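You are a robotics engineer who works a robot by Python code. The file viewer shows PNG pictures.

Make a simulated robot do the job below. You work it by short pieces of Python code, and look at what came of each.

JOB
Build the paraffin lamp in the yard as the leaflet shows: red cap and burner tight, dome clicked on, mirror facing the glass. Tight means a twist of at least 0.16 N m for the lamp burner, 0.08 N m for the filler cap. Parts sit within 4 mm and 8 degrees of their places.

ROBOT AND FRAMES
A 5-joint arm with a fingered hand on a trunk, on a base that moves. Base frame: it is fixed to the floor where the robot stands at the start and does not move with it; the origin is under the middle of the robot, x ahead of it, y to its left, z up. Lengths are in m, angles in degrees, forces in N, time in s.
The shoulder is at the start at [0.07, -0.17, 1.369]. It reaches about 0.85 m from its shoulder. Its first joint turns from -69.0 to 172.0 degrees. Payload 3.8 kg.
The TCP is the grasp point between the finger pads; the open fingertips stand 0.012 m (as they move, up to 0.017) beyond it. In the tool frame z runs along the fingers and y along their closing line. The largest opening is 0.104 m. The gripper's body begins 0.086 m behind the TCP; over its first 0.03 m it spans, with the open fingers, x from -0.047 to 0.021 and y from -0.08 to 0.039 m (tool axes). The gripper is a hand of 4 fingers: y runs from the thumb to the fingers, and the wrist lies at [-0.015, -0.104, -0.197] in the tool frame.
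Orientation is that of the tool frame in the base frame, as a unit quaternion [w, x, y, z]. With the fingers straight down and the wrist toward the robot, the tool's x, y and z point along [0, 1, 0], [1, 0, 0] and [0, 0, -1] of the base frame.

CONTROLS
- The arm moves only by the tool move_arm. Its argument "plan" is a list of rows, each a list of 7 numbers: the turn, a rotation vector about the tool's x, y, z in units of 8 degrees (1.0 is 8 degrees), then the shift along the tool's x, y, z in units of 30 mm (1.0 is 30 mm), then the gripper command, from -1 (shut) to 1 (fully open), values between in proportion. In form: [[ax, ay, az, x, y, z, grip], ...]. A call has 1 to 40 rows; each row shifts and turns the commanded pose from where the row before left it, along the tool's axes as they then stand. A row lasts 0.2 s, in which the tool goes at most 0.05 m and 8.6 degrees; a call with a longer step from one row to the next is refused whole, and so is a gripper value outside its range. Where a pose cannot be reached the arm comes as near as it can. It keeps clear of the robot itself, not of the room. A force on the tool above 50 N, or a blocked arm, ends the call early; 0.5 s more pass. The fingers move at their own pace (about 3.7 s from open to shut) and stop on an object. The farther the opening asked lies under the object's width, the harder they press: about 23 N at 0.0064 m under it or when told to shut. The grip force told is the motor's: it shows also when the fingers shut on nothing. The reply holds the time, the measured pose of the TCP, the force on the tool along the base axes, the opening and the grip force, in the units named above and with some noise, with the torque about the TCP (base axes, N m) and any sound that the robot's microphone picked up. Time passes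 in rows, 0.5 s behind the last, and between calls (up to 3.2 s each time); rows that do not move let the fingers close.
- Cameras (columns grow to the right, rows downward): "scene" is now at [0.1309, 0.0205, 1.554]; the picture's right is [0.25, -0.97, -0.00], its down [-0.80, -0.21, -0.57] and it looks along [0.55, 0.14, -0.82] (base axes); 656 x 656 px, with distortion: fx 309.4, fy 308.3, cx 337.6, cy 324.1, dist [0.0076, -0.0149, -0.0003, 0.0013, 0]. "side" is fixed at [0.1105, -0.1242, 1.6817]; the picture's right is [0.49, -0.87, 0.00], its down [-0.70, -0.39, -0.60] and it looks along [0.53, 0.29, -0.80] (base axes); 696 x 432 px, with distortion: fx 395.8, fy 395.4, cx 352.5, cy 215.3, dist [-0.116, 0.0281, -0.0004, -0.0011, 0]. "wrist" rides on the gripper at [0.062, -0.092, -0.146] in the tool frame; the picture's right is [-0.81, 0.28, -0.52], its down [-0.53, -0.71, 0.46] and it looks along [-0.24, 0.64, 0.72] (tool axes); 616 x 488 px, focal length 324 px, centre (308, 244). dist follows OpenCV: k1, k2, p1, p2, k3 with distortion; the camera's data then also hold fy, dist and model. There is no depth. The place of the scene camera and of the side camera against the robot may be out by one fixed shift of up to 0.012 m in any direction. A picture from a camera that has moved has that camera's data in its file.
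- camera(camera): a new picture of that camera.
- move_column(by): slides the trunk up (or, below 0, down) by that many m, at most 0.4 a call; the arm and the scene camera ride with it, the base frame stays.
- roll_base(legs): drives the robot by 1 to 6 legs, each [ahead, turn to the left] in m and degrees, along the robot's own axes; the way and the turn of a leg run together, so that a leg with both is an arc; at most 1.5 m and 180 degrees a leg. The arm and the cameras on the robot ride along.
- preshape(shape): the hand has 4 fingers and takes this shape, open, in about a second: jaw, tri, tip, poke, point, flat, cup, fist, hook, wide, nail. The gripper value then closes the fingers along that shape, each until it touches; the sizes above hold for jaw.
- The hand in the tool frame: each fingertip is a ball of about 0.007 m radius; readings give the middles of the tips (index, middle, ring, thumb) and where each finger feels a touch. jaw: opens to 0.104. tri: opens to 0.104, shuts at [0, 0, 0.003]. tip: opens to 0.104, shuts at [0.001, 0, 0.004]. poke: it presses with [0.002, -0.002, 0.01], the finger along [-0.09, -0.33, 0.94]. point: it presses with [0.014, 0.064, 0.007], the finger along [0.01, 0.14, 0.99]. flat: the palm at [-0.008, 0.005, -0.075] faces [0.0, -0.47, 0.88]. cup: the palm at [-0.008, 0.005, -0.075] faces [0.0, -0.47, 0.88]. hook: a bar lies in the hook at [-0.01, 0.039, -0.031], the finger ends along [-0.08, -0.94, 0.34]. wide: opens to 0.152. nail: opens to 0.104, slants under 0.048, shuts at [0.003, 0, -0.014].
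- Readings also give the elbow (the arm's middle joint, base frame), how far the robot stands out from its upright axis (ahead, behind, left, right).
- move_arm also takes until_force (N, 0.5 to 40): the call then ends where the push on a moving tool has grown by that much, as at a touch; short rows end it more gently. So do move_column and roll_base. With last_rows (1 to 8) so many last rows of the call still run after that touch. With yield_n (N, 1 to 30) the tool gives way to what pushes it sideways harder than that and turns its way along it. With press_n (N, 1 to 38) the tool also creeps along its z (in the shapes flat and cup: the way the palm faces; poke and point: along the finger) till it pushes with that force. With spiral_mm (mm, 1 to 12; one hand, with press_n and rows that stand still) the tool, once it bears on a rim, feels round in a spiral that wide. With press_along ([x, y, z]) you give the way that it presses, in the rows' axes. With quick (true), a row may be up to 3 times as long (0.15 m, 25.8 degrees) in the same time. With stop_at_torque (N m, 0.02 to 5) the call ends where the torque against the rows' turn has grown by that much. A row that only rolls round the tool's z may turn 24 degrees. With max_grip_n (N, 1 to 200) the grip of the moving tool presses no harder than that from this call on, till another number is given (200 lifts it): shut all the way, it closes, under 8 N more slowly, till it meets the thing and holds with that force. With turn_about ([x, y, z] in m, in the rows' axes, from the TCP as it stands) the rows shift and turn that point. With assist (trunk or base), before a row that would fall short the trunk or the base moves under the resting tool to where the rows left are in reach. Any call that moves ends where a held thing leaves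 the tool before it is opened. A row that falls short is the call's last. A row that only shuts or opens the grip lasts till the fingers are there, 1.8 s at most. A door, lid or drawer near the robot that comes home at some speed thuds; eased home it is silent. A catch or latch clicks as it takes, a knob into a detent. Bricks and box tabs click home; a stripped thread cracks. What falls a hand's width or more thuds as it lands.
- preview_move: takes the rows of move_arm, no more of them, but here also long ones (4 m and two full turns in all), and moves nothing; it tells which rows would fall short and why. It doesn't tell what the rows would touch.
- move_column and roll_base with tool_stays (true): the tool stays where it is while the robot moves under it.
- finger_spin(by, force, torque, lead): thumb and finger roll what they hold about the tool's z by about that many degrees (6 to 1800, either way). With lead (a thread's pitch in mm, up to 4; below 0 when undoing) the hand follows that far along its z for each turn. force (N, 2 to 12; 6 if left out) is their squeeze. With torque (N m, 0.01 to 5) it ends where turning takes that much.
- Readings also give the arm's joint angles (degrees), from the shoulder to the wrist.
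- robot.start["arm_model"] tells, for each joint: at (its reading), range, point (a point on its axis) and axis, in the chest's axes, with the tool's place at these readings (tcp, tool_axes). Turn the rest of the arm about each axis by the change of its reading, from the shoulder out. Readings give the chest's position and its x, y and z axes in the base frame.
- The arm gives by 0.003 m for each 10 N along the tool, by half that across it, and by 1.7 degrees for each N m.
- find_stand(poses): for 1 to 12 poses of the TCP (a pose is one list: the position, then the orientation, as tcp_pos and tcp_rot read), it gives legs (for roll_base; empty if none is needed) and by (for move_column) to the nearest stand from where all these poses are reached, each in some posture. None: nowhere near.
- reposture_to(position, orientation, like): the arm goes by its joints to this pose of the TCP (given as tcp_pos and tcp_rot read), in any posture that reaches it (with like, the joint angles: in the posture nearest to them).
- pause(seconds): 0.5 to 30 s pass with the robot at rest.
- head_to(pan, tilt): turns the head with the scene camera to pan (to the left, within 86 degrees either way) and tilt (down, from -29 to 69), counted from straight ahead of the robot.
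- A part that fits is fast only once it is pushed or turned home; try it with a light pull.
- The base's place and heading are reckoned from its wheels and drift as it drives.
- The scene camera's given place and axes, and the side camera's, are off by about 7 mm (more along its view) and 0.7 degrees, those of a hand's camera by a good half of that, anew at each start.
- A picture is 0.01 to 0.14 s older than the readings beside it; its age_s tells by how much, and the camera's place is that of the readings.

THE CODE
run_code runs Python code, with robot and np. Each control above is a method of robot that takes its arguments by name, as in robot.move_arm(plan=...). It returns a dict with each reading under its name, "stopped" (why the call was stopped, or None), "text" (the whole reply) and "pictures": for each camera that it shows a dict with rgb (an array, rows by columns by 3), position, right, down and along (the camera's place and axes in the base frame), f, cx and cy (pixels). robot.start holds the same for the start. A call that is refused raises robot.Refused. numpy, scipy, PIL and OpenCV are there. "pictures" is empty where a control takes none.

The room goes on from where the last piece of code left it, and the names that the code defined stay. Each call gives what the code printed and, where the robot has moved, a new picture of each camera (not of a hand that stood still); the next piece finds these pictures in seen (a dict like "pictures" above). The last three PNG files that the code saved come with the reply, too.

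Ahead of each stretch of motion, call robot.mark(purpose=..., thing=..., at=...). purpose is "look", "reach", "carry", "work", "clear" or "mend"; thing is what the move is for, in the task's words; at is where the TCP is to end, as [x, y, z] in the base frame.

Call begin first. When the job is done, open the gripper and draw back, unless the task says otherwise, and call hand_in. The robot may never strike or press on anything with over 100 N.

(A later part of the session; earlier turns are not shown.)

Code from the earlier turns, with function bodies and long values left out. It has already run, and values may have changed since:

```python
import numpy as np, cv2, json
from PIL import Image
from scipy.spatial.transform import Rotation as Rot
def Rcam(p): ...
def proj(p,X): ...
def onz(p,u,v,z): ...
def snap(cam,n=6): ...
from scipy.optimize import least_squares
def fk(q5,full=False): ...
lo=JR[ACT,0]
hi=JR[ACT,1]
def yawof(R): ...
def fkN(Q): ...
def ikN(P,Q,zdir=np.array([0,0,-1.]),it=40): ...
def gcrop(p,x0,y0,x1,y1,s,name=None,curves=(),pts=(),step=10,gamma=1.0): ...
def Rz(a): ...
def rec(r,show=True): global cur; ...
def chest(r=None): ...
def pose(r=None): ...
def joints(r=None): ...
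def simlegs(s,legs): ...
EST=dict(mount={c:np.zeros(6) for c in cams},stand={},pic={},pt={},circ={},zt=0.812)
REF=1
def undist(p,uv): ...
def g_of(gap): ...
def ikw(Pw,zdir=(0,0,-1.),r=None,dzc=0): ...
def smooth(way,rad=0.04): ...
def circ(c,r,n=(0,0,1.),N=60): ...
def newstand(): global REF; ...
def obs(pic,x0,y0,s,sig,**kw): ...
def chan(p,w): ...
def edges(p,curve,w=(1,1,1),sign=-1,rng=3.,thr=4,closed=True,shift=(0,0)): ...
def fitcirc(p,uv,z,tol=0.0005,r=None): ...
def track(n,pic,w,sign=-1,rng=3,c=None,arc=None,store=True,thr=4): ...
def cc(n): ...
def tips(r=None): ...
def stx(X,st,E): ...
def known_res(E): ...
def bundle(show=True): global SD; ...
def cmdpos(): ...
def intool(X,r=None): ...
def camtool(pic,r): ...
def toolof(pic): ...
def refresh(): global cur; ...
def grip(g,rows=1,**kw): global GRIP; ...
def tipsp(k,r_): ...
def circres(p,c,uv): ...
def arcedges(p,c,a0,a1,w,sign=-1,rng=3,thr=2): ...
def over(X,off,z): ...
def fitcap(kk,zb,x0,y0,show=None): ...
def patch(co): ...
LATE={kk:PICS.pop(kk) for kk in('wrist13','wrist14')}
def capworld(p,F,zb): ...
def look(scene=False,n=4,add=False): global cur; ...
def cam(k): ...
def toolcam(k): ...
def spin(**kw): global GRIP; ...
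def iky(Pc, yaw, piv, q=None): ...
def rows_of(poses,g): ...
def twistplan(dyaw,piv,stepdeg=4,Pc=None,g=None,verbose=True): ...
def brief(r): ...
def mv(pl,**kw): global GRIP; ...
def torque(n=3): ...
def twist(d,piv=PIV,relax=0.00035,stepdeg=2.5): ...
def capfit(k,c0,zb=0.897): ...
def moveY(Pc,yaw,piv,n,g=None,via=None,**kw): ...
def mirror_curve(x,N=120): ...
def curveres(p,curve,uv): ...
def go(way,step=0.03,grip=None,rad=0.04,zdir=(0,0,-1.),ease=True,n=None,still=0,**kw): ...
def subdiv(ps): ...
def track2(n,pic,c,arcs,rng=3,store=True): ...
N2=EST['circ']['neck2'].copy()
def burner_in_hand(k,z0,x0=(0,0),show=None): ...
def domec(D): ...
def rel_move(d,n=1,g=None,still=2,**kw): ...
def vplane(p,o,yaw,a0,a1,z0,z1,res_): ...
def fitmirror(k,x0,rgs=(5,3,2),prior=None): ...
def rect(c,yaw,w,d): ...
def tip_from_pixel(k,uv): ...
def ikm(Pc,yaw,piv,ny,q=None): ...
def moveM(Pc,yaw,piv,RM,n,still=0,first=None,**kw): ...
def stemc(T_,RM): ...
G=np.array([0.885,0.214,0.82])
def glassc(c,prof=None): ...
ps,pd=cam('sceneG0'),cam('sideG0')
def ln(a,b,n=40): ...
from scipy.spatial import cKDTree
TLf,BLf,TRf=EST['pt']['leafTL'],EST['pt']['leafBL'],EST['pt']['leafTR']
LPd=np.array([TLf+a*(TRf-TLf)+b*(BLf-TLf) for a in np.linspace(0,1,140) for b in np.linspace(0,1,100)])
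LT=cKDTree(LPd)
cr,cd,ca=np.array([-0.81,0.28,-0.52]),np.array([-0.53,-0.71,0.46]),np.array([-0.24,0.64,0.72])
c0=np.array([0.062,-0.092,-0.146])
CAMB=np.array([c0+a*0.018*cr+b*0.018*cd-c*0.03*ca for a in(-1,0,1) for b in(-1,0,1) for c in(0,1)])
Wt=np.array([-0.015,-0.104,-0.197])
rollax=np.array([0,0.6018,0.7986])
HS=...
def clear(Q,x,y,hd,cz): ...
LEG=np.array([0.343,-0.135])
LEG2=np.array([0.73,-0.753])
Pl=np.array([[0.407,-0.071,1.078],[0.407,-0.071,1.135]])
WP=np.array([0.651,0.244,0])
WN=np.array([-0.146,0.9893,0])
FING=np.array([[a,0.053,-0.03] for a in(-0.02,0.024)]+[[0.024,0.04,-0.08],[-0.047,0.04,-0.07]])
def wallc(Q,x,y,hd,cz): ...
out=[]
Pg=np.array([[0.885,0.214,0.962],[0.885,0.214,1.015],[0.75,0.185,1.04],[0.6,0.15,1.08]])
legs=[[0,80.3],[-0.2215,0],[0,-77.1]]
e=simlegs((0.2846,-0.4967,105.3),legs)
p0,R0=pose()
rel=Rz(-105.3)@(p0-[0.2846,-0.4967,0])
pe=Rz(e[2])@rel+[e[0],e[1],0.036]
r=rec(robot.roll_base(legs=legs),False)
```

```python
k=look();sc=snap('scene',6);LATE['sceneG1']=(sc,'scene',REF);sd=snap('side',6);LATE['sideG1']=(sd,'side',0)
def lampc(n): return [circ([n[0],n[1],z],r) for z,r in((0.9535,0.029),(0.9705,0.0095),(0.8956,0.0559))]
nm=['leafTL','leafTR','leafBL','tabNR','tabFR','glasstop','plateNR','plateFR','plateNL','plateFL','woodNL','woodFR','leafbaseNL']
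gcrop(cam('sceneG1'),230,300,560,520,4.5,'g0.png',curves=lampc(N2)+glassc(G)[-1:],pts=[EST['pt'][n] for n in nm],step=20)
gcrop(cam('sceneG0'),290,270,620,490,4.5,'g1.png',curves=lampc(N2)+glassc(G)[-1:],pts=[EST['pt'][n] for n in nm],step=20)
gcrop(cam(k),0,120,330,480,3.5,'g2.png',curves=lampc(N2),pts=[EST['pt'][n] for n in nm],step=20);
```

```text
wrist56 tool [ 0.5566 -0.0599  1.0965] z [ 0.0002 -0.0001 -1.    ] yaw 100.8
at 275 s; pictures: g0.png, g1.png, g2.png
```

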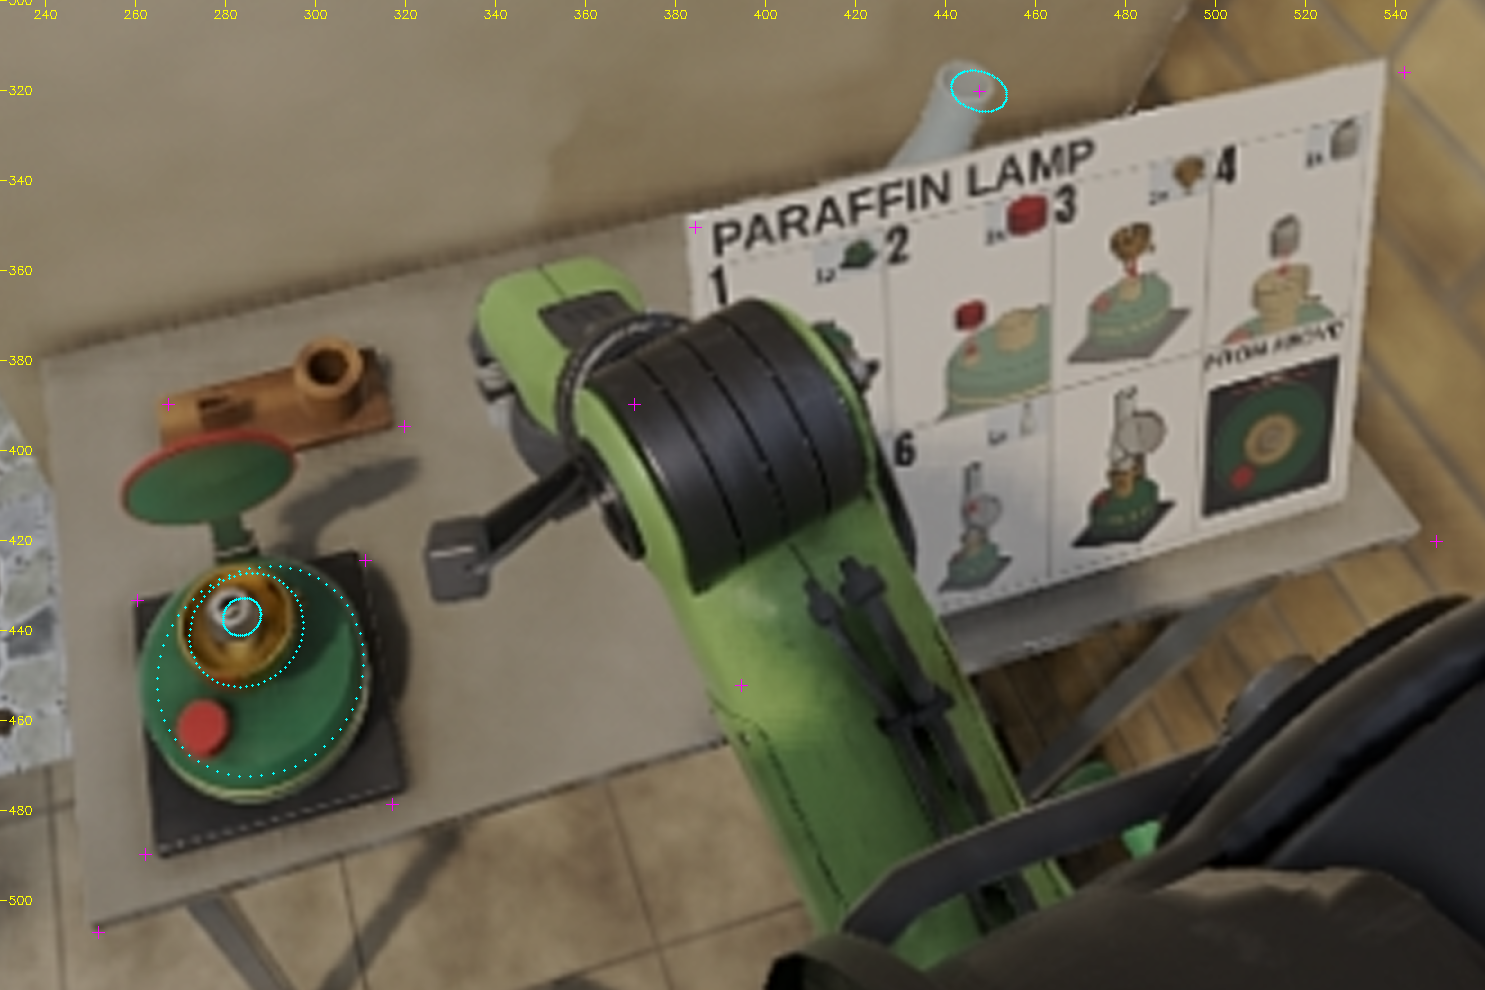

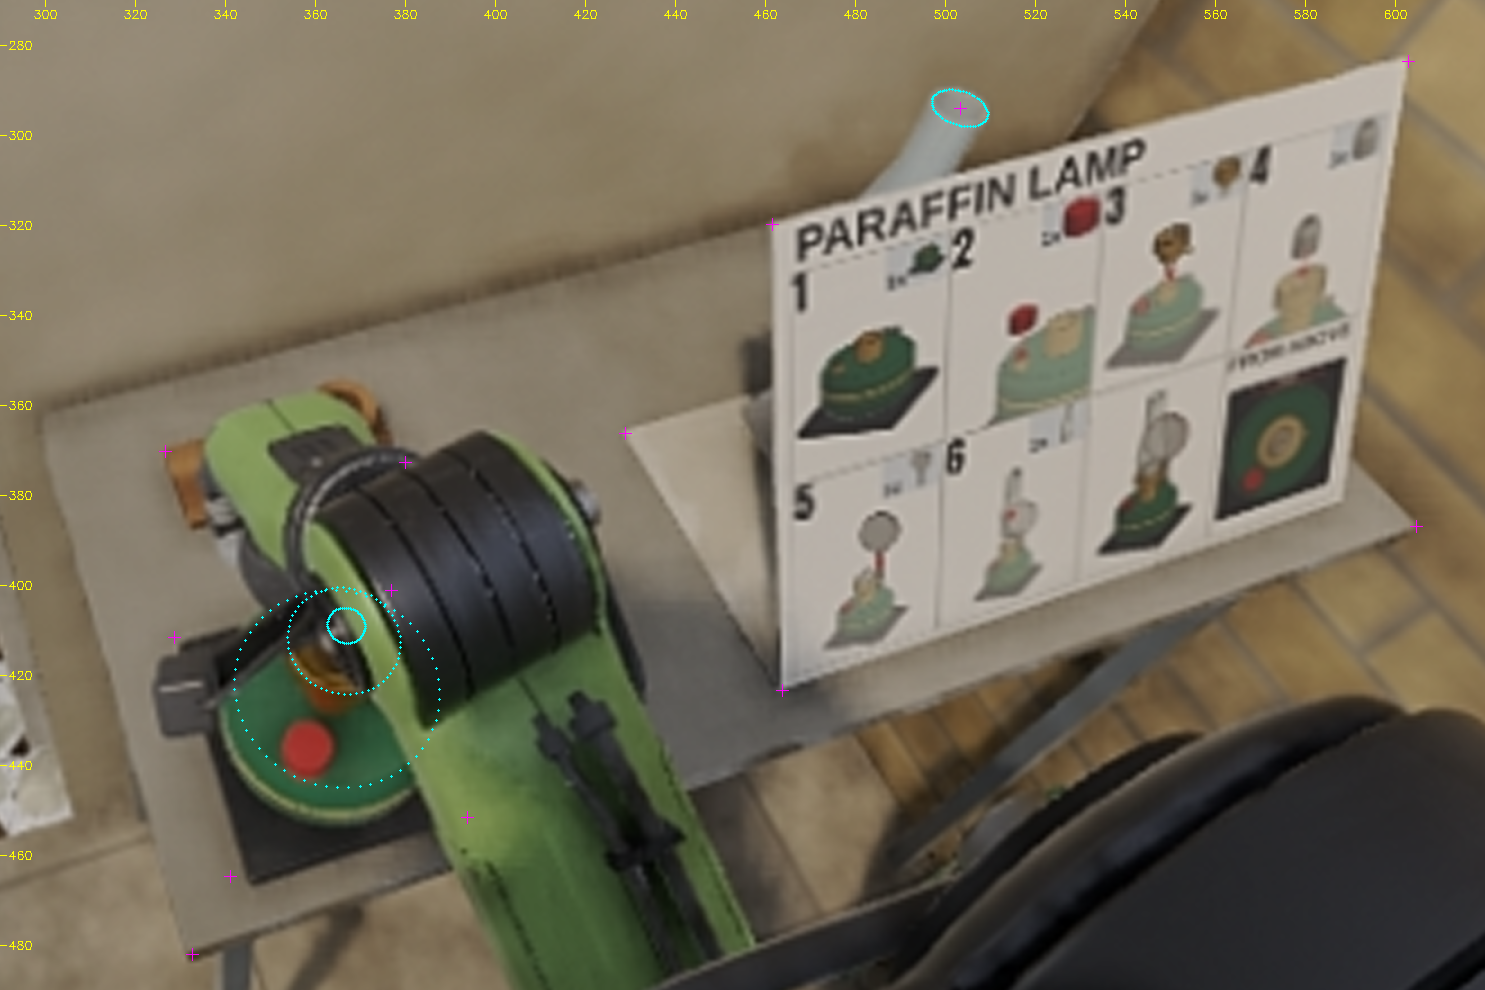

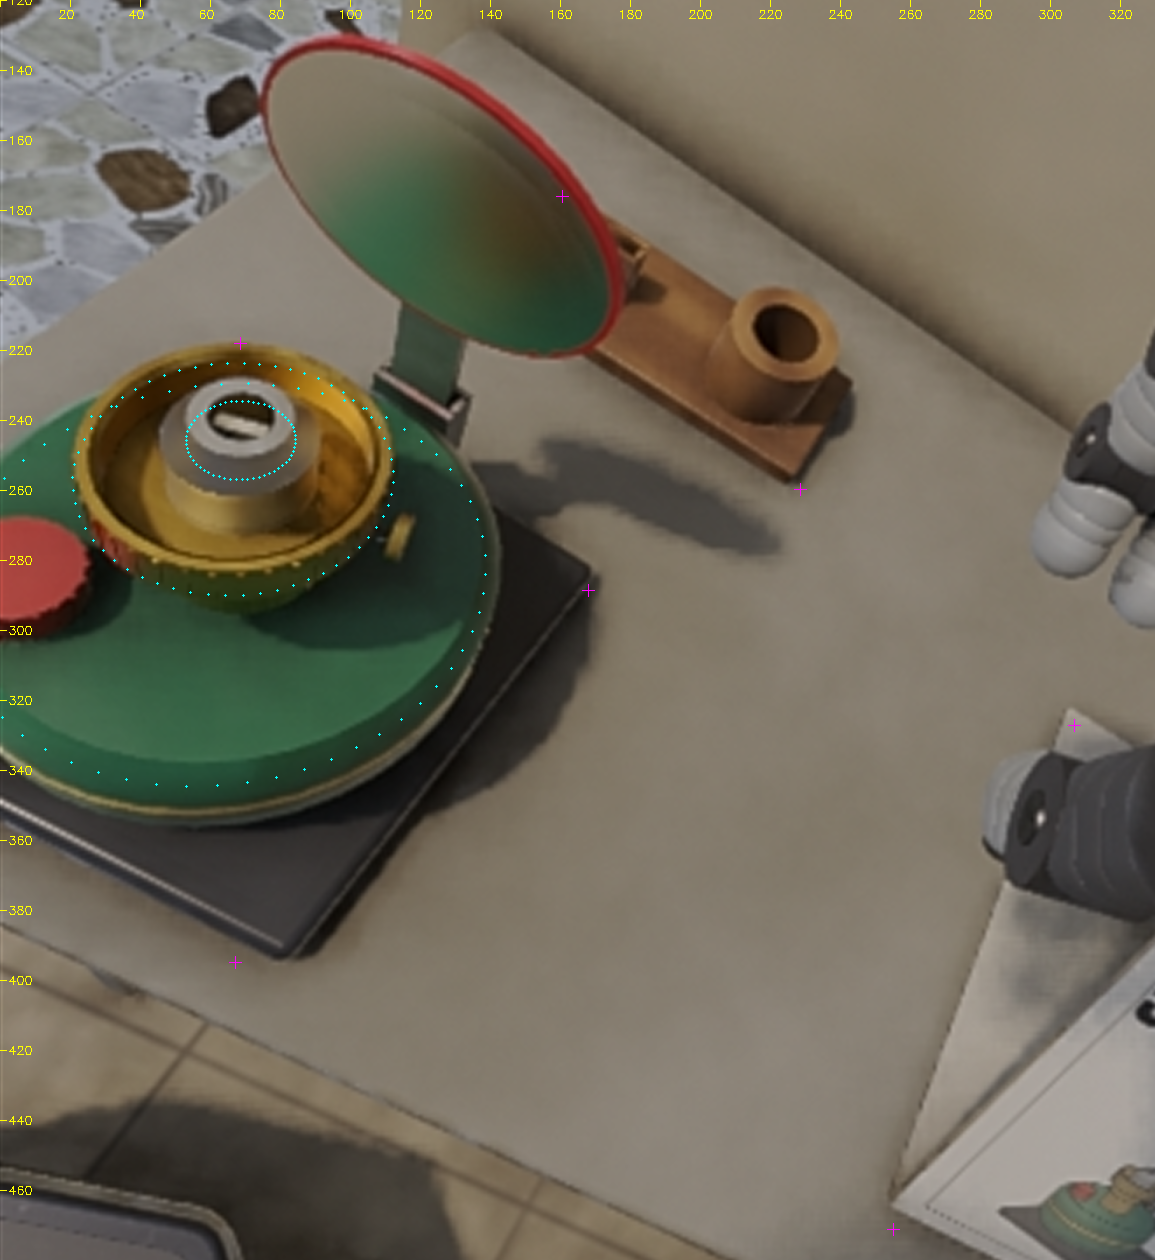

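```python
p1=cam('sceneG1');pw=cam('wrist56')
prs=[(EST['pt']['leafTL'],p1,382.4,347.6),(EST['pt']['leafTR'],p1,538.2,312.7),(EST['pt']['tabFR'],p1,545.8,417.3),(EST['pt']['tabNR'],p1,250.2,505.6),(EST['pt']['glasstop'],p1,444.2,318.0),(np.array([N2[0],N2[1],.9705]),p1,281.3,435.6),(np.array([N2[0],N2[1],.9705]),pw,68.9,238.6),(EST['pt']['leafbaseNL'],pw,305.4,322.3),(EST['pt']['woodFR'],pw,227.1,256.3)]
A_=np.array([a for a,*_ in prs]);B_=np.array([onz(p,u,v,a[2]) for a,p,u,v in prs]);print(((B_-A_)*1000).round(1))
C0=np.array([0.4,0,0]);xf=lambda s,X:(np.array(X)-C0)@Rz(s[2]).T+C0+[s[0],s[1],0]
S3=least_squares(lambda s:(xf(s,A_)-B_).ravel(),[0,0,0],x_scale=[1e-3,1e-3,.1]).x;print(S3,((xf(S3,A_)-B_)*1000).round(1))
LPd=xf(S3,np.array([TLf+a*(TRf-TLf)+b*(BLf-TLf) for a in np.linspace(0,1,140) for b in np.linspace(0,1,100)]));LT=cKDTree(LPd)
WP=xf(S3,[0.651,0.244,0]);WN=Rz(S3[2])@np.array([-0.146,0.9893,0]);G3=xf(S3,G);N3=xf(S3,[N2[0],N2[1],0.938]);print(G3,N3,WP,WN)
def check(Ps,zdir=(0,0,-1.),every=1):
    Ps=np.array(Ps);Q,ok,Rs,pts=ikw(Ps,zdir);cp,cR=chest();hd=np.degrees(np.arctan2(cR[1,0],cR[0,0]))
    p,R=pose();off=p-cp-cR@fk(joints())[0];cp=cp+off
    dc,dh,df=clear(Q,cp[0],cp[1],hd,cp[2]);wc,wf=wallc(Q,cp[0],cp[1],hd,cp[2])
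    for i in range(0,len(Ps),every): print(Ps[i].round(3),ok[i],Q[i].round(0),'yaw %.0f'%yawof(Rs[i]),'leaf cam %.3f hand %.3f fore %.3f | wall cam %.3f fing %.3f'%(dc[i],dh[i],df[i],wc[i],wf[i]))
check([[G3[0],G3[1],z] for z in (0.94,0.96,0.99,1.02,1.05,1.08,1.11)]+[[N3[0],N3[1],z] for z in (1.06,1.08,1.11,1.135,1.16)])
```

```text
[[-3.2  8.6  0. ]
 [-3.4 11.8  0. ]
 [-4.7  9.3  0. ]
 [-4.   3.6  0. ]
 [-6.9  9.6  0. ]
 [-5.4  3.7  0. ]
 [-4.5  3.9  0. ]
 [-5.6  5.  -0. ]
 [-4.9  3.1  0. ]]
[-0.0045  0.0041  0.512 ] [[-1.8 -2.2  0. ]
 [-2.2 -1.7  0. ]
 [ 0.6  1.4 -0. ]
 [ 1.1 -0.3  0. ]
 [ 0.5 -1.1  0. ]
 [ 1.5  0.5  0. ]
 [ 0.6  0.3  0. ]
 [ 0.2  1.3  0. ]
 [-0.5  1.9  0. ]]
[0.8786 0.2224 0.82  ] [ 0.4031 -0.0671  0.938 ] [0.6443 0.2504 0.    ] [-0.1548  0.988   0.    ]
[0.879 0.222 0.94 ] True [ 39.  32.  19. -34.  43.] yaw 50 leaf cam 0.080 hand 0.020 fore 0.022 | wall cam 0.054 fing 0.011
[0.879 0.222 0.96 ] True [ 34.  33.  33. -45.  49.] yaw 46 leaf cam 0.093 hand 0.035 fore 0.039 | wall cam 0.046 fing 0.013
[0.879 0.222 0.99 ] True [ 31.  34.  43. -55.  53.] yaw 42 leaf cam 0.110 hand 0.050 fore 0.067 | wall cam 0.037 fing 0.015
[0.879 0.222 1.02 ] True [ 30.  36.  50. -63.  57.] yaw 38 leaf cam 0.132 hand 0.065 fore 0.093 | wall cam 0.029 fing 0.017
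[0.879 0.222 1.05 ] True [ 31.  37.  56. -71.  59.] yaw 34 leaf cam 0.157 hand 0.077 fore 0.119 | wall cam 0.023 fing 0.019
[0.879 0.222 1.08 ] True [ 32.  38.  60. -77.  60.] yaw 32 leaf cam 0.182 hand 0.093 fore 0.143 | wall cam 0.017 fing 0.021
[0.879 0.222 1.11 ] True [ 33.  39.  63. -83.  61.] yaw 29 leaf cam 0.209 hand 0.104 fore 0.165 | wall cam 0.012 fing 0.023
[ 0.403 -0.067  1.06 ] True [ -7. -20. 124. -85. -35.] yaw 135 leaf cam 0.328 hand 0.232 fore 0.262 | wall cam 0.370 fing 0.216
[ 0.403 -0.067  1.08 ] True [ -5. -21. 126. -90. -36.] yaw 136 leaf cam 0.334 hand 0.237 fore 0.271 | wall cam 0.370 fing 0.216
[ 0.403 -0.067  1.11 ] True [ -2. -22. 130. -97. -38.] yaw 139 leaf cam 0.344 hand 0.247 fore 0.287 | wall cam 0.370 fing 0.215
[ 0.403 -0.067  1.135] True [   1.  -22.  132. -103.  -38.] yaw 141 leaf cam 0.354 hand 0.258 fore 0.302 | wall cam 0.370 fing 0.215
[ 0.403 -0.067  1.16 ] True [   5.  -22.  135. -110.  -39.] yaw 143 leaf cam 0.365 hand 0.269 fore 0.314 | wall cam 0.369 fing 0.215
at 275 s; pictures: none, as the robot has not moved
```

```python
HS=HS[:8]+[(np.array([0,-0.037,0.003]),0.009),(np.array([0,-0.048,-0.02]),0.014),(np.array([0,0.037,0.003]),0.018),(np.array([-0.028,0.02,-0.03]),0.022),(np.array([-0.028,-0.02,-0.09]),0.025),(np.array([-0.028,-0.05,-0.11]),0.025)]
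p0,R0=pose()
way=[np.array([0.61,-0.005,1.145]),np.array([0.79,0.165,1.145]),np.array([G3[0],G3[1],1.03])]
pl=smooth([p0]+way,0.05);s=np.r_[0,np.cumsum(np.linalg.norm(np.diff(pl,axis=0),axis=1))]
Ps=np.stack([np.interp(np.linspace(0,s[-1],20),s,pl[:,i]) for i in range(3)],1);check(Ps);print(g_of(0.058))
```

```text
[ 0.557 -0.06   1.097] True [-13.   7. 140. -90.  11.] yaw 101 leaf cam 0.299 hand 0.105 fore 0.268 | wall cam 0.369 fing 0.239
[ 0.572 -0.044  1.11 ] True [-10.  11. 140. -95.  18.] yaw 95 leaf cam 0.292 hand 0.091 fore 0.267 | wall cam 0.351 fing 0.226
[ 0.587 -0.029  1.124] True [ -6.  14. 140. -99.  24.] yaw 90 leaf cam 0.285 hand 0.072 fore 0.266 | wall cam 0.331 fing 0.211
[ 0.603 -0.013  1.135] True [  -3.   18.  139. -103.   31.] yaw 84 leaf cam 0.277 hand 0.055 fore 0.260 | wall cam 0.310 fing 0.196
[0.621 0.005 1.142] True [  -0.   21.  137. -105.   37.] yaw 77 leaf cam 0.265 hand 0.042 fore 0.252 | wall cam 0.286 fing 0.181
[0.639 0.022 1.145] True [   2.   24.  133. -107.   43.] yaw 71 leaf cam 0.249 hand 0.037 fore 0.241 | wall cam 0.258 fing 0.167
[0.657 0.04  1.145] True [   4.   27.  130. -108.   48.] yaw 65 leaf cam 0.231 hand 0.037 fore 0.231 | wall cam 0.231 fing 0.153
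[0.676 0.057 1.145] True [   7.   29.  125. -108.   52.] yaw 59 leaf cam 0.216 hand 0.039 fore 0.221 | wall cam 0.204 fing 0.140
[0.695 0.075 1.145] True [   9.   30.  121. -109.   56.] yaw 53 leaf cam 0.203 hand 0.044 fore 0.212 | wall cam 0.177 fing 0.127
[0.713 0.093 1.145] True [  12.   32.  116. -108.   59.] yaw 48 leaf cam 0.195 hand 0.046 fore 0.204 | wall cam 0.152 fing 0.115
[0.732 0.11  1.145] True [  14.   33.  111. -108.   62.] yaw 43 leaf cam 0.192 hand 0.047 fore 0.197 | wall cam 0.128 fing 0.103
[0.75  0.128 1.145] True [  17.   34.  105. -107.   63.] yaw 39 leaf cam 0.193 hand 0.053 fore 0.192 | wall cam 0.105 fing 0.090
[0.769 0.145 1.143] True [  20.   35.   99. -105.   64.] yaw 36 leaf cam 0.197 hand 0.060 fore 0.186 | wall cam 0.084 fing 0.078
[0.788 0.161 1.136] True [  22.   36.   93. -102.   65.] yaw 33 leaf cam 0.198 hand 0.065 fore 0.179 | wall cam 0.067 fing 0.067
[0.805 0.174 1.123] True [ 23.  36.  87. -97.  65.] yaw 32 leaf cam 0.193 hand 0.068 fore 0.170 | wall cam 0.055 fing 0.057
[0.821 0.185 1.105] True [ 24.  36.  81. -92.  65.] yaw 32 leaf cam 0.183 hand 0.067 fore 0.157 | wall cam 0.046 fing 0.049
[0.835 0.194 1.087] True [ 24.  36.  75. -86.  64.] yaw 32 leaf cam 0.173 hand 0.065 fore 0.144 | wall cam 0.040 fing 0.042
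[0.85  0.204 1.068] True [ 26.  36.  69. -80.  63.] yaw 33 leaf cam 0.162 hand 0.068 fore 0.130 | wall cam 0.034 fing 0.034
[0.864 0.213 1.049] True [ 28.  36.  61. -74.  60.] yaw 35 leaf cam 0.150 hand 0.070 fore 0.115 | wall cam 0.030 fing 0.026
[0.879 0.222 1.03 ] True [ 30.  36.  52. -66.  57.] yaw 37 leaf cam 0.140 hand 0.065 fore 0.102 | wall cam 0.027 fing 0.018
0.11538461538461542
at 275 s; pictures: none, as the robot has not moved
```

```python
way[-1]=np.array([G3[0],G3[1],1.022])
robot.mark(purpose='reach',thing='glass chimney',at=[round(G3[0],3),round(G3[1],3),0.967])
r=go(way,step=0.03,grip=g_of(0.058),rad=0.05)
k=look()
gcrop(cam(k),170,210,400,420,5,'g0.png',curves=glassc(G3),step=20);print(r['joint angles'],r['chest position'])
```

```text
rows 19 end q [ 30.  36.  51. -64.  57.] yaw 37.6
t 279.2 p [0.8778 0.2234 1.023 ] yaw 37.4 F [-0.4, 0.8, 0.3] T [-0.03, 0.02, -0.01] gap 0.0555 gf 0.1 tips [[0.0087, 0.036, 0.0039], [-0.0005, -0.0368, 0.0031]] touch None None []
   err mm [-0.8  1.   1. ] z axis [-0.0018 -0.0036 -1.    ] []
wrist57 tool [0.8784 0.2235 1.0229] z [-0.0018 -0.0036 -1.    ] yaw 37.4
[30.5, 35.6, 0.0, 50.3, 0.0, -64.0, 56.7] [0.4959, -0.4696, 1.4843]
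at 279 s; pictures: scene, wrist, side, g0.png
```

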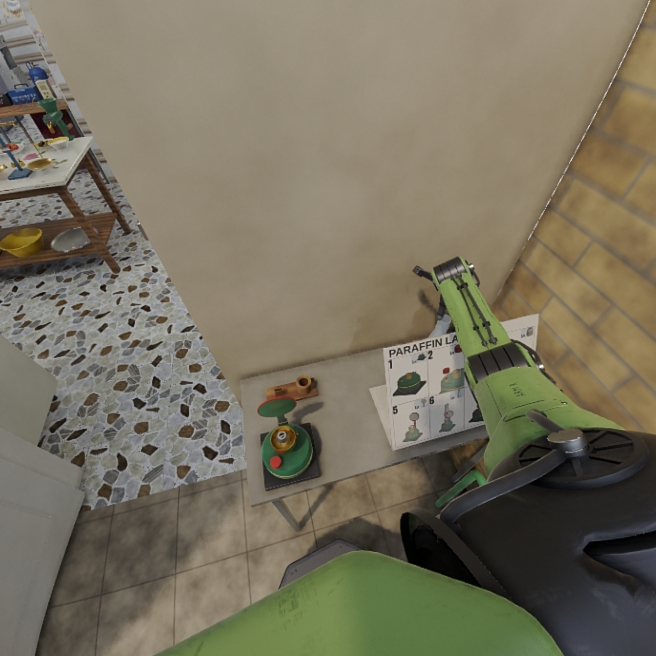

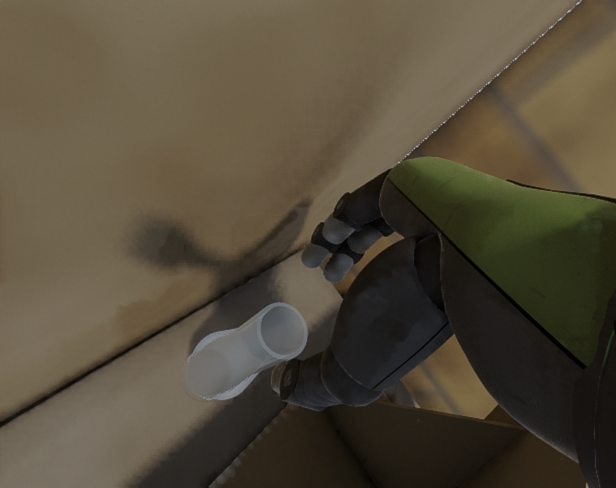

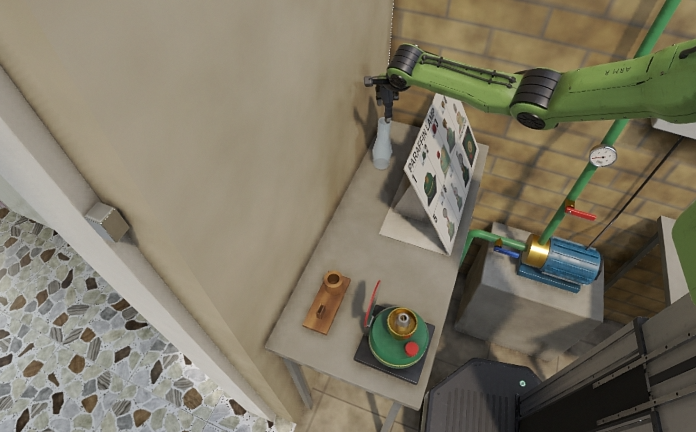

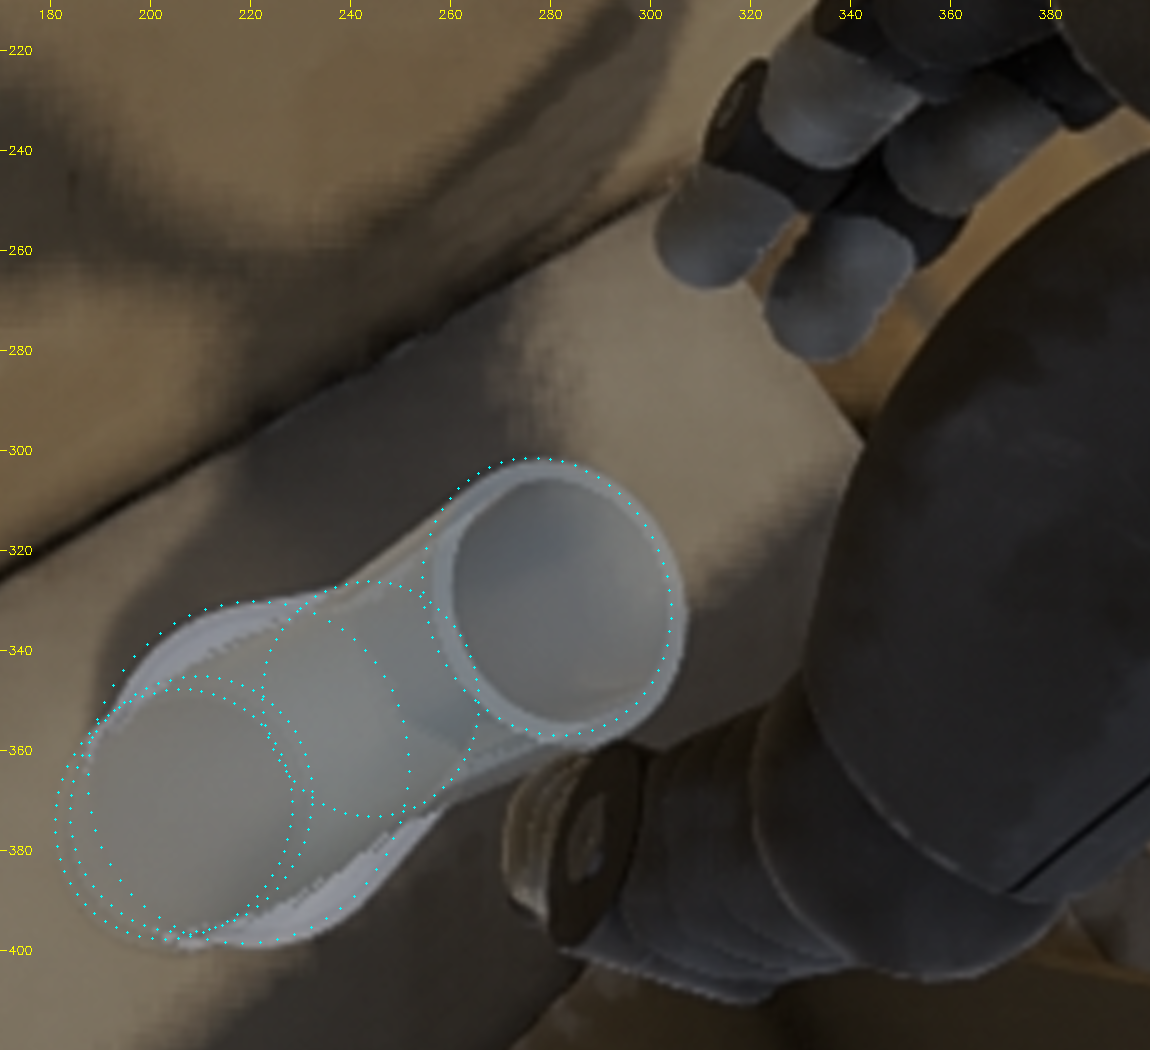

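```python
from scipy.ndimage import map_coordinates, gaussian_filter
def axR(tx,ty):
    return Rot.from_rotvec(np.radians([-ty,tx,0])).as_matrix()   # axis leans by tx toward +x, ty toward +y
def outline(p,c,M,prof,ds=2.):
    S=8;t=np.radians(np.arange(0,360,3.));cs=[proj(p,c+np.c_[r*np.cos(t),r*np.sin(t),z+0*t]@M.T) for z,r in prof]
    o=np.vstack(cs).min(0)-5;sz=((np.vstack(cs).max(0)+5-o)*S).astype(int);m=np.zeros((sz[1],sz[0]),np.uint8)
    for a,b in zip(cs[:-1],cs[1:]): cv2.fillConvexPoly(m,cv2.convexHull(((np.vstack([a,b])-o)*S).round().astype(np.int32)),255)
    ct=max(cv2.findContours(m,cv2.RETR_EXTERNAL,cv2.CHAIN_APPROX_NONE)[0],key=len)[:,0]/S+o
    tg=np.roll(ct,-10,0)-np.roll(ct,10,0);tg/=np.linalg.norm(tg,axis=1,keepdims=True);nr=tg[:,::-1]*[1,-1]
    if ((ct-ct.mean(0))*nr).sum()<0: nr=-nr
    i=slice(0,None,int(ds*S*0.9));return ct[i],nr[i]
def oedges(p,ct,nr,w,rng,thr):
    im=gaussian_filter(p['rgb'].astype(float),(0.6,0.6,0));s=np.arange(-rng-1,rng+1.01,0.25);o=[]
    im=im@np.array(w,float) if w is not None else im
    for c,n in zip(ct,nr):
        q=c+s[:,None]*n
        if w is None: g=np.linalg.norm([np.gradient(map_coordinates(im[...,i],[q[:,1],q[:,0]],order=1),.25) for i in range(3)],axis=0)
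        else: g=-np.gradient(map_coordinates(im,[q[:,1],q[:,0]],order=1),.25)
        g=gaussian_filter(g,2);j=4+np.argmax(g[4:-4])
        if g[j]>thr and g[j]>=g[j-1] and g[j]>=g[j+1]:
            o.append(c+n*(s[j]+0.25*0.5*(g[j-1]-g[j+1])/(g[j-1]-2*g[j]+g[j+1]-1e-9)))
    return np.array(o)
def silres(p,c,M,prof,uv):
    R=Rcam(p);d=(undist(p,uv)@R[:2]+R[2])@M;o=(p['position']-c)@M;pr=np.array(prof)
    hs=np.concatenate([np.linspace(a,b,150) for a,b in zip(pr[:-1,0],pr[1:,0])]);rr=np.interp(hs,pr[:,0],pr[:,1])
    t=(hs[None]-o[2])/d[:,2:];e=(np.hypot(o[0]+t*d[:,:1],o[1]+t*d[:,1:2])-rr)/t
    return e.min(1)*p['f']
def showuv(p,uv,box,s,name,curves=(),gamma=1.):
    im=gcrop(p,*box,s,None,curves=curves,step=20,gamma=gamma)
    for q in (uv-box[:2])*s: cv2.circle(im,(int(round(q[0])),int(round(q[1]))),2,(255,0,0),-1)
    Image.fromarray(im).save(name)
p=cam('wrist57');x=np.array([G3[0],G3[1],0.167,.0235,.029,.0177,0.05,0.105,0.012])
mk=lambda x:[(0,x[3]),(x[8],x[3]),(x[6],x[4]),(x[7],x[5]),(x[2],x[5])]
for rg in (3.5,2,1.5):
    ct,nr=outline(p,np.array([x[0],x[1],.82]),np.eye(3),mk(x));uv=oedges(p,ct,nr,(-0.7,0,1),rg,1.2)
    s=least_squares(lambda x:np.r_[silres(p,np.array([x[0],x[1],.82]),np.eye(3),mk(x),uv),(x[8]-0.015)/0.005],x,x_scale=1e-3,loss='cauchy',f_scale=0.4,diff_step=1e-4);x=s.x
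    print(x.round(4),len(uv),np.median(abs(s.fun)).round(2))
PROF=mk(x);GX=x.copy();G4=np.array([x[0],x[1],.82])
showuv(p,uv,np.array([170,290,320,410]),8,'g0.png',glassc(G4));print(intool(G4+[0,0,x[2]]))
```

```text
[0.88   0.2211 0.1645 0.0251 0.0293 0.0182 0.0492 0.1058 0.0153] 175 0.1
[0.8798 0.2211 0.1648 0.0249 0.0292 0.0181 0.0498 0.1061 0.0149] 174 0.08
[0.8798 0.2211 0.1648 0.025  0.0292 0.0181 0.0497 0.1063 0.0148] 174 0.08
[-0.0027 -0.0002  0.0381]
at 279 s; pictures: g0.png
```

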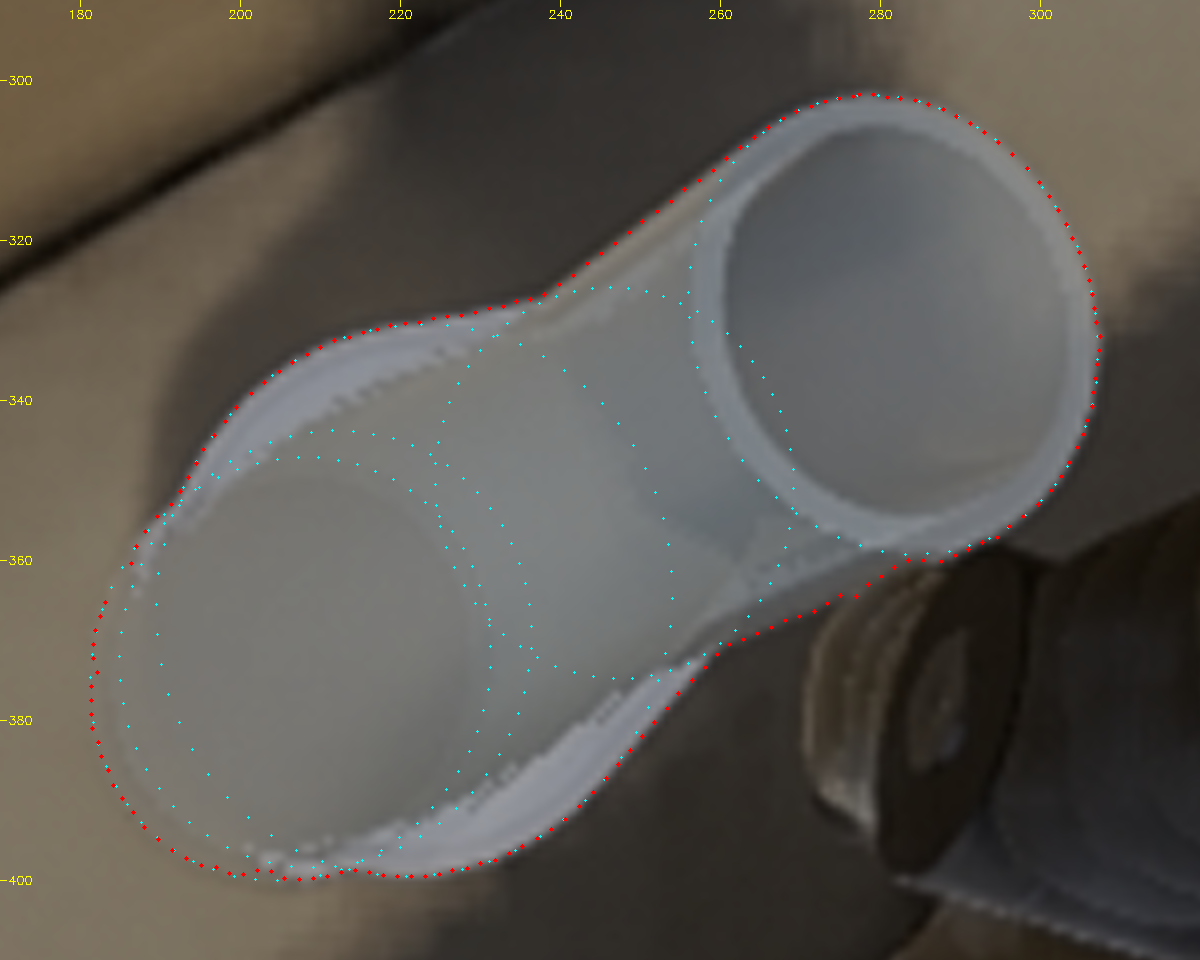

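```python
Q,ok,Rs,_=ikw([G4[0],G4[1],0.967]);tg=np.array([G4[0],G4[1],0.967])-Rs[0]@[0,-0.0012,0];print(tg)
robot.mark(purpose='reach',thing='glass chimney',at=tg.round(3).tolist())
r=go([tg+[0,0,0.03],tg],step=0.014,rad=0.01,grip=g_of(0.05))
k=look();p=cam(k)
def fitglass(p,c0,tilt=(0,0),freez=False,freetilt=False,w=(-0.7,0,1),rngs=(3,2,1.5),thr=1.2,keep=None,href=0.143):
    # c0: point on the axis at height href above the foot
    x=np.r_[c0,tilt];x0=x.copy();W=np.array([0,0,0 if freez else 1e5,0 if freetilt else 1e3,0 if freetilt else 1e3])
    def cm(x): M=axR(x[3],x[4]);return x[:3]-M[:,2]*href,M
    for rg in rngs:
        ct,nr=outline(p,*cm(x),PROF)
        if keep is not None: m=keep(ct);ct,nr=ct[m],nr[m]
        uv=oedges(p,ct,nr,w,rg,thr)
        s=least_squares(lambda y:np.r_[silres(p,*cm(x+y*[1e-3,1e-3,1e-3,1,1]),PROF,uv),(x+y*[1e-3,1e-3,1e-3,1,1]-x0)*W],np.zeros(5),loss='cauchy',f_scale=0.3);x=x+s.x*[1e-3,1e-3,1e-3,1,1]
    print('glass ref',x[:3].round(4),'tilt',x[3:].round(2),'foot',cm(x)[0].round(4),len(uv),np.median(abs(s.fun)).round(2));return x,uv,cm(x)
def glassM(c,M):
    t=np.radians(np.arange(0,360,5.));return [c+np.c_[r*np.cos(t),r*np.sin(t),z+0*t]@M.T for z,r in PROF]
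x,uv,cM=fitglass(p,G4+[0,0,0.143]);print(intool(x[:3]))
showuv(p,uv,np.array([180,240,370,410]),6,'g0.png',glassM(*cM))
```

```text
[0.8807 0.2219 0.967 ]
rows 7 end q [ 33.  33.  35. -47.  50.] yaw 44.5
t 281.0 p [0.8808 0.2221 0.968 ] yaw 44.6 F [0.4, -0.2, 0.2] T [0.0, 0.03, 0.03] gap 0.0495 gf 0.1 tips [[0.009, 0.0318, 0.0047], [0.0001, -0.0333, 0.0031]] touch None None []
   err mm [0.1 0.2 1. ] z axis [ 0.0026  0.0011 -1.    ] []
wrist58 tool [0.8812 0.2219 0.9678] z [ 0.0029  0.0015 -1.    ] yaw 44.6
glass ref [0.88   0.2212 0.963 ] tilt [0. 0.] foot [0.88   0.2212 0.82  ] 181 0.14
[ 0.0004 -0.0014  0.0048]
at 281 s; pictures: scene, wrist, side, g0.png
```

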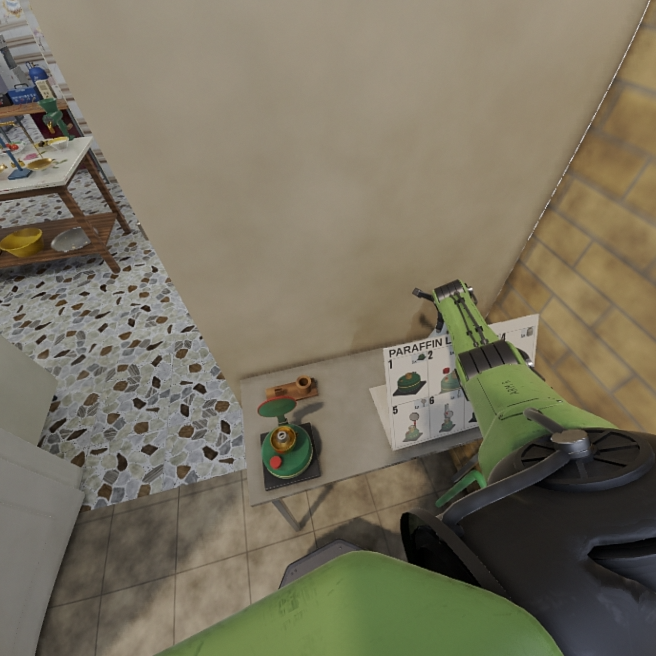

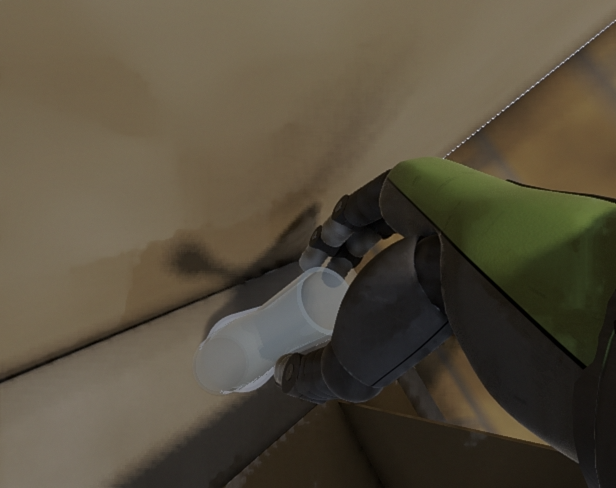

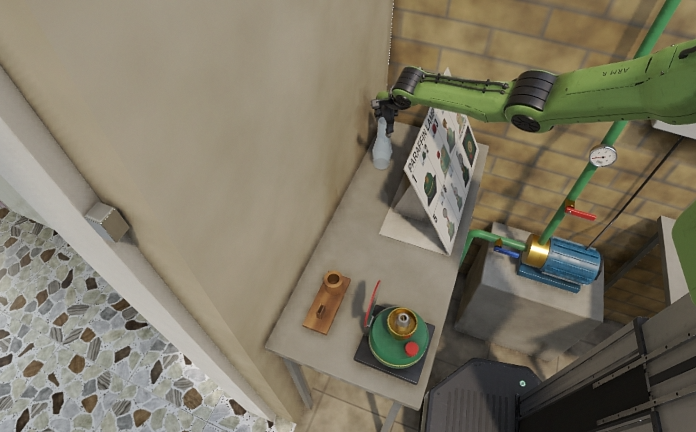

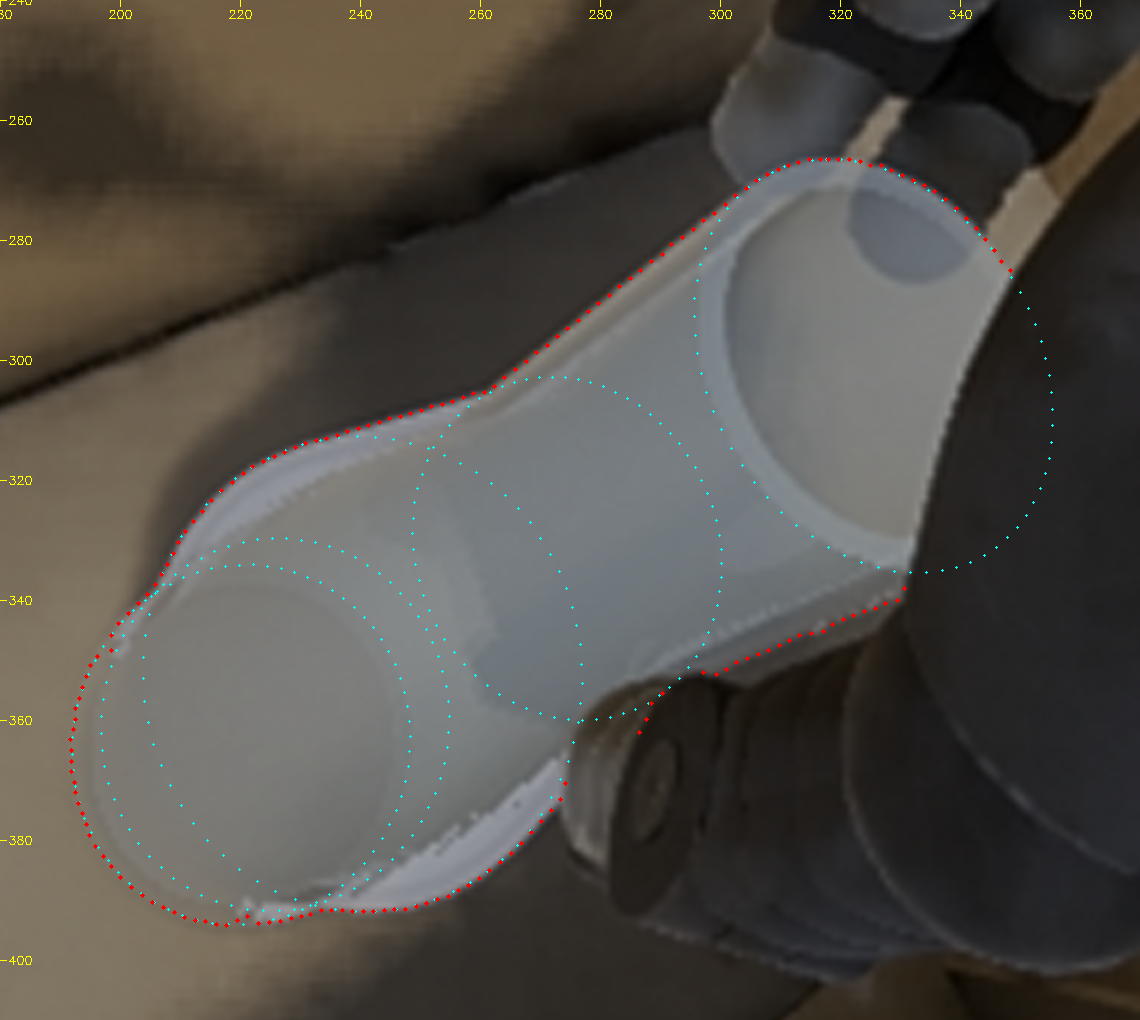

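```python
x0_,_,_=fitglass(p,x[:3],freez=True,freetilt=True)
robot.mark(purpose='reach',thing='glass chimney',at=tg.round(3).tolist())
r=mv([[0,0,0,0,0,0,-1]]*3,max_grip_n=7);print(r['text'])
k=look();p=cam(k)
x,uv,cM=fitglass(p,x[:3],freetilt=True);print(intool(x[:3]))
showuv(p,uv,np.array([180,240,370,410]),6,'g0.png',glassM(*cM))
```

```text
glass ref [0.8799 0.2212 0.9633] tilt [0.04 0.04] foot [0.8798 0.2211 0.8203] 181 0.11
t 283.0 p [0.881  0.2218 0.968 ] yaw 44.6 F [0.17, 0.06, 0.09] T [0.02, -0.02, -0.02] gap 0.0267 gf 7.2 tips [[0.0079, 0.0201, 0.0038], [0.0, -0.0238, 0.0031]] touch [[0.0067, 0.0152, 0.004], [-0.0058, 0.0148, 0.0045], None, [-0.0005, -0.0178, 0.0029]] None []
t: 283.0
tcp_pos: [0.881, 0.2218, 0.968]
tcp_rot: [0.001, 0.386, 0.922, 0.001]
wrist_force: [-0.9, 0.7, 0.1]
mean force: [0.17, 0.06, 0.09]
ft_torque: [0.02, -0.02, -0.02]
finger_gap: 0.0267
gripper_force: 7.2
shape: tri
fingertips: [[0.0079, 0.0201, 0.0038], [-0.0085, 0.0192, 0.0038], [-0.025, -0.006, -0.0626], [0.0, -0.0238, 0.0031]]
touch: [[0.0067, 0.0152, 0.004], [-0.0058, 0.0148, 0.0045], -, [-0.0005, -0.0178, 0.0029]]
joint angles: [32.2, 33.6, 0.0, 36.2, 0.0, -47.5, 50.6]
elbow: [0.7593, -0.1248, 1.2614]
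joints allow a turn about the tool's z of: [0.0, 0.0]
trunk travel left (down, up): [-0.938, 0.002]
robot x, y, heading: [0.4931, -0.4728, 108.1]
stands out: [0.575, 0.272, 0.309, 0.641]
chest position: [0.4959, -0.4696, 1.4843]
chest axes: [[-0.3119, 0.9501, -0.0001], [-0.9501, -0.3119, 0.0003], [0.0002, 0.0002, 1.0]]
head pan, tilt: [-25.0, 50.0]
wrist59 tool [0.8815 0.2216 0.9678] z [ 0.0031  0.0018 -1.    ] yaw 44.6
glass ref [0.8799 0.2206 0.963 ] tilt [-0.02 -0.15] foot [0.88  0.221 0.82 ] 162 0.1
[ 0.0004 -0.0018  0.0048]
at 283 s; pictures: scene, wrist, side, g0.png
```

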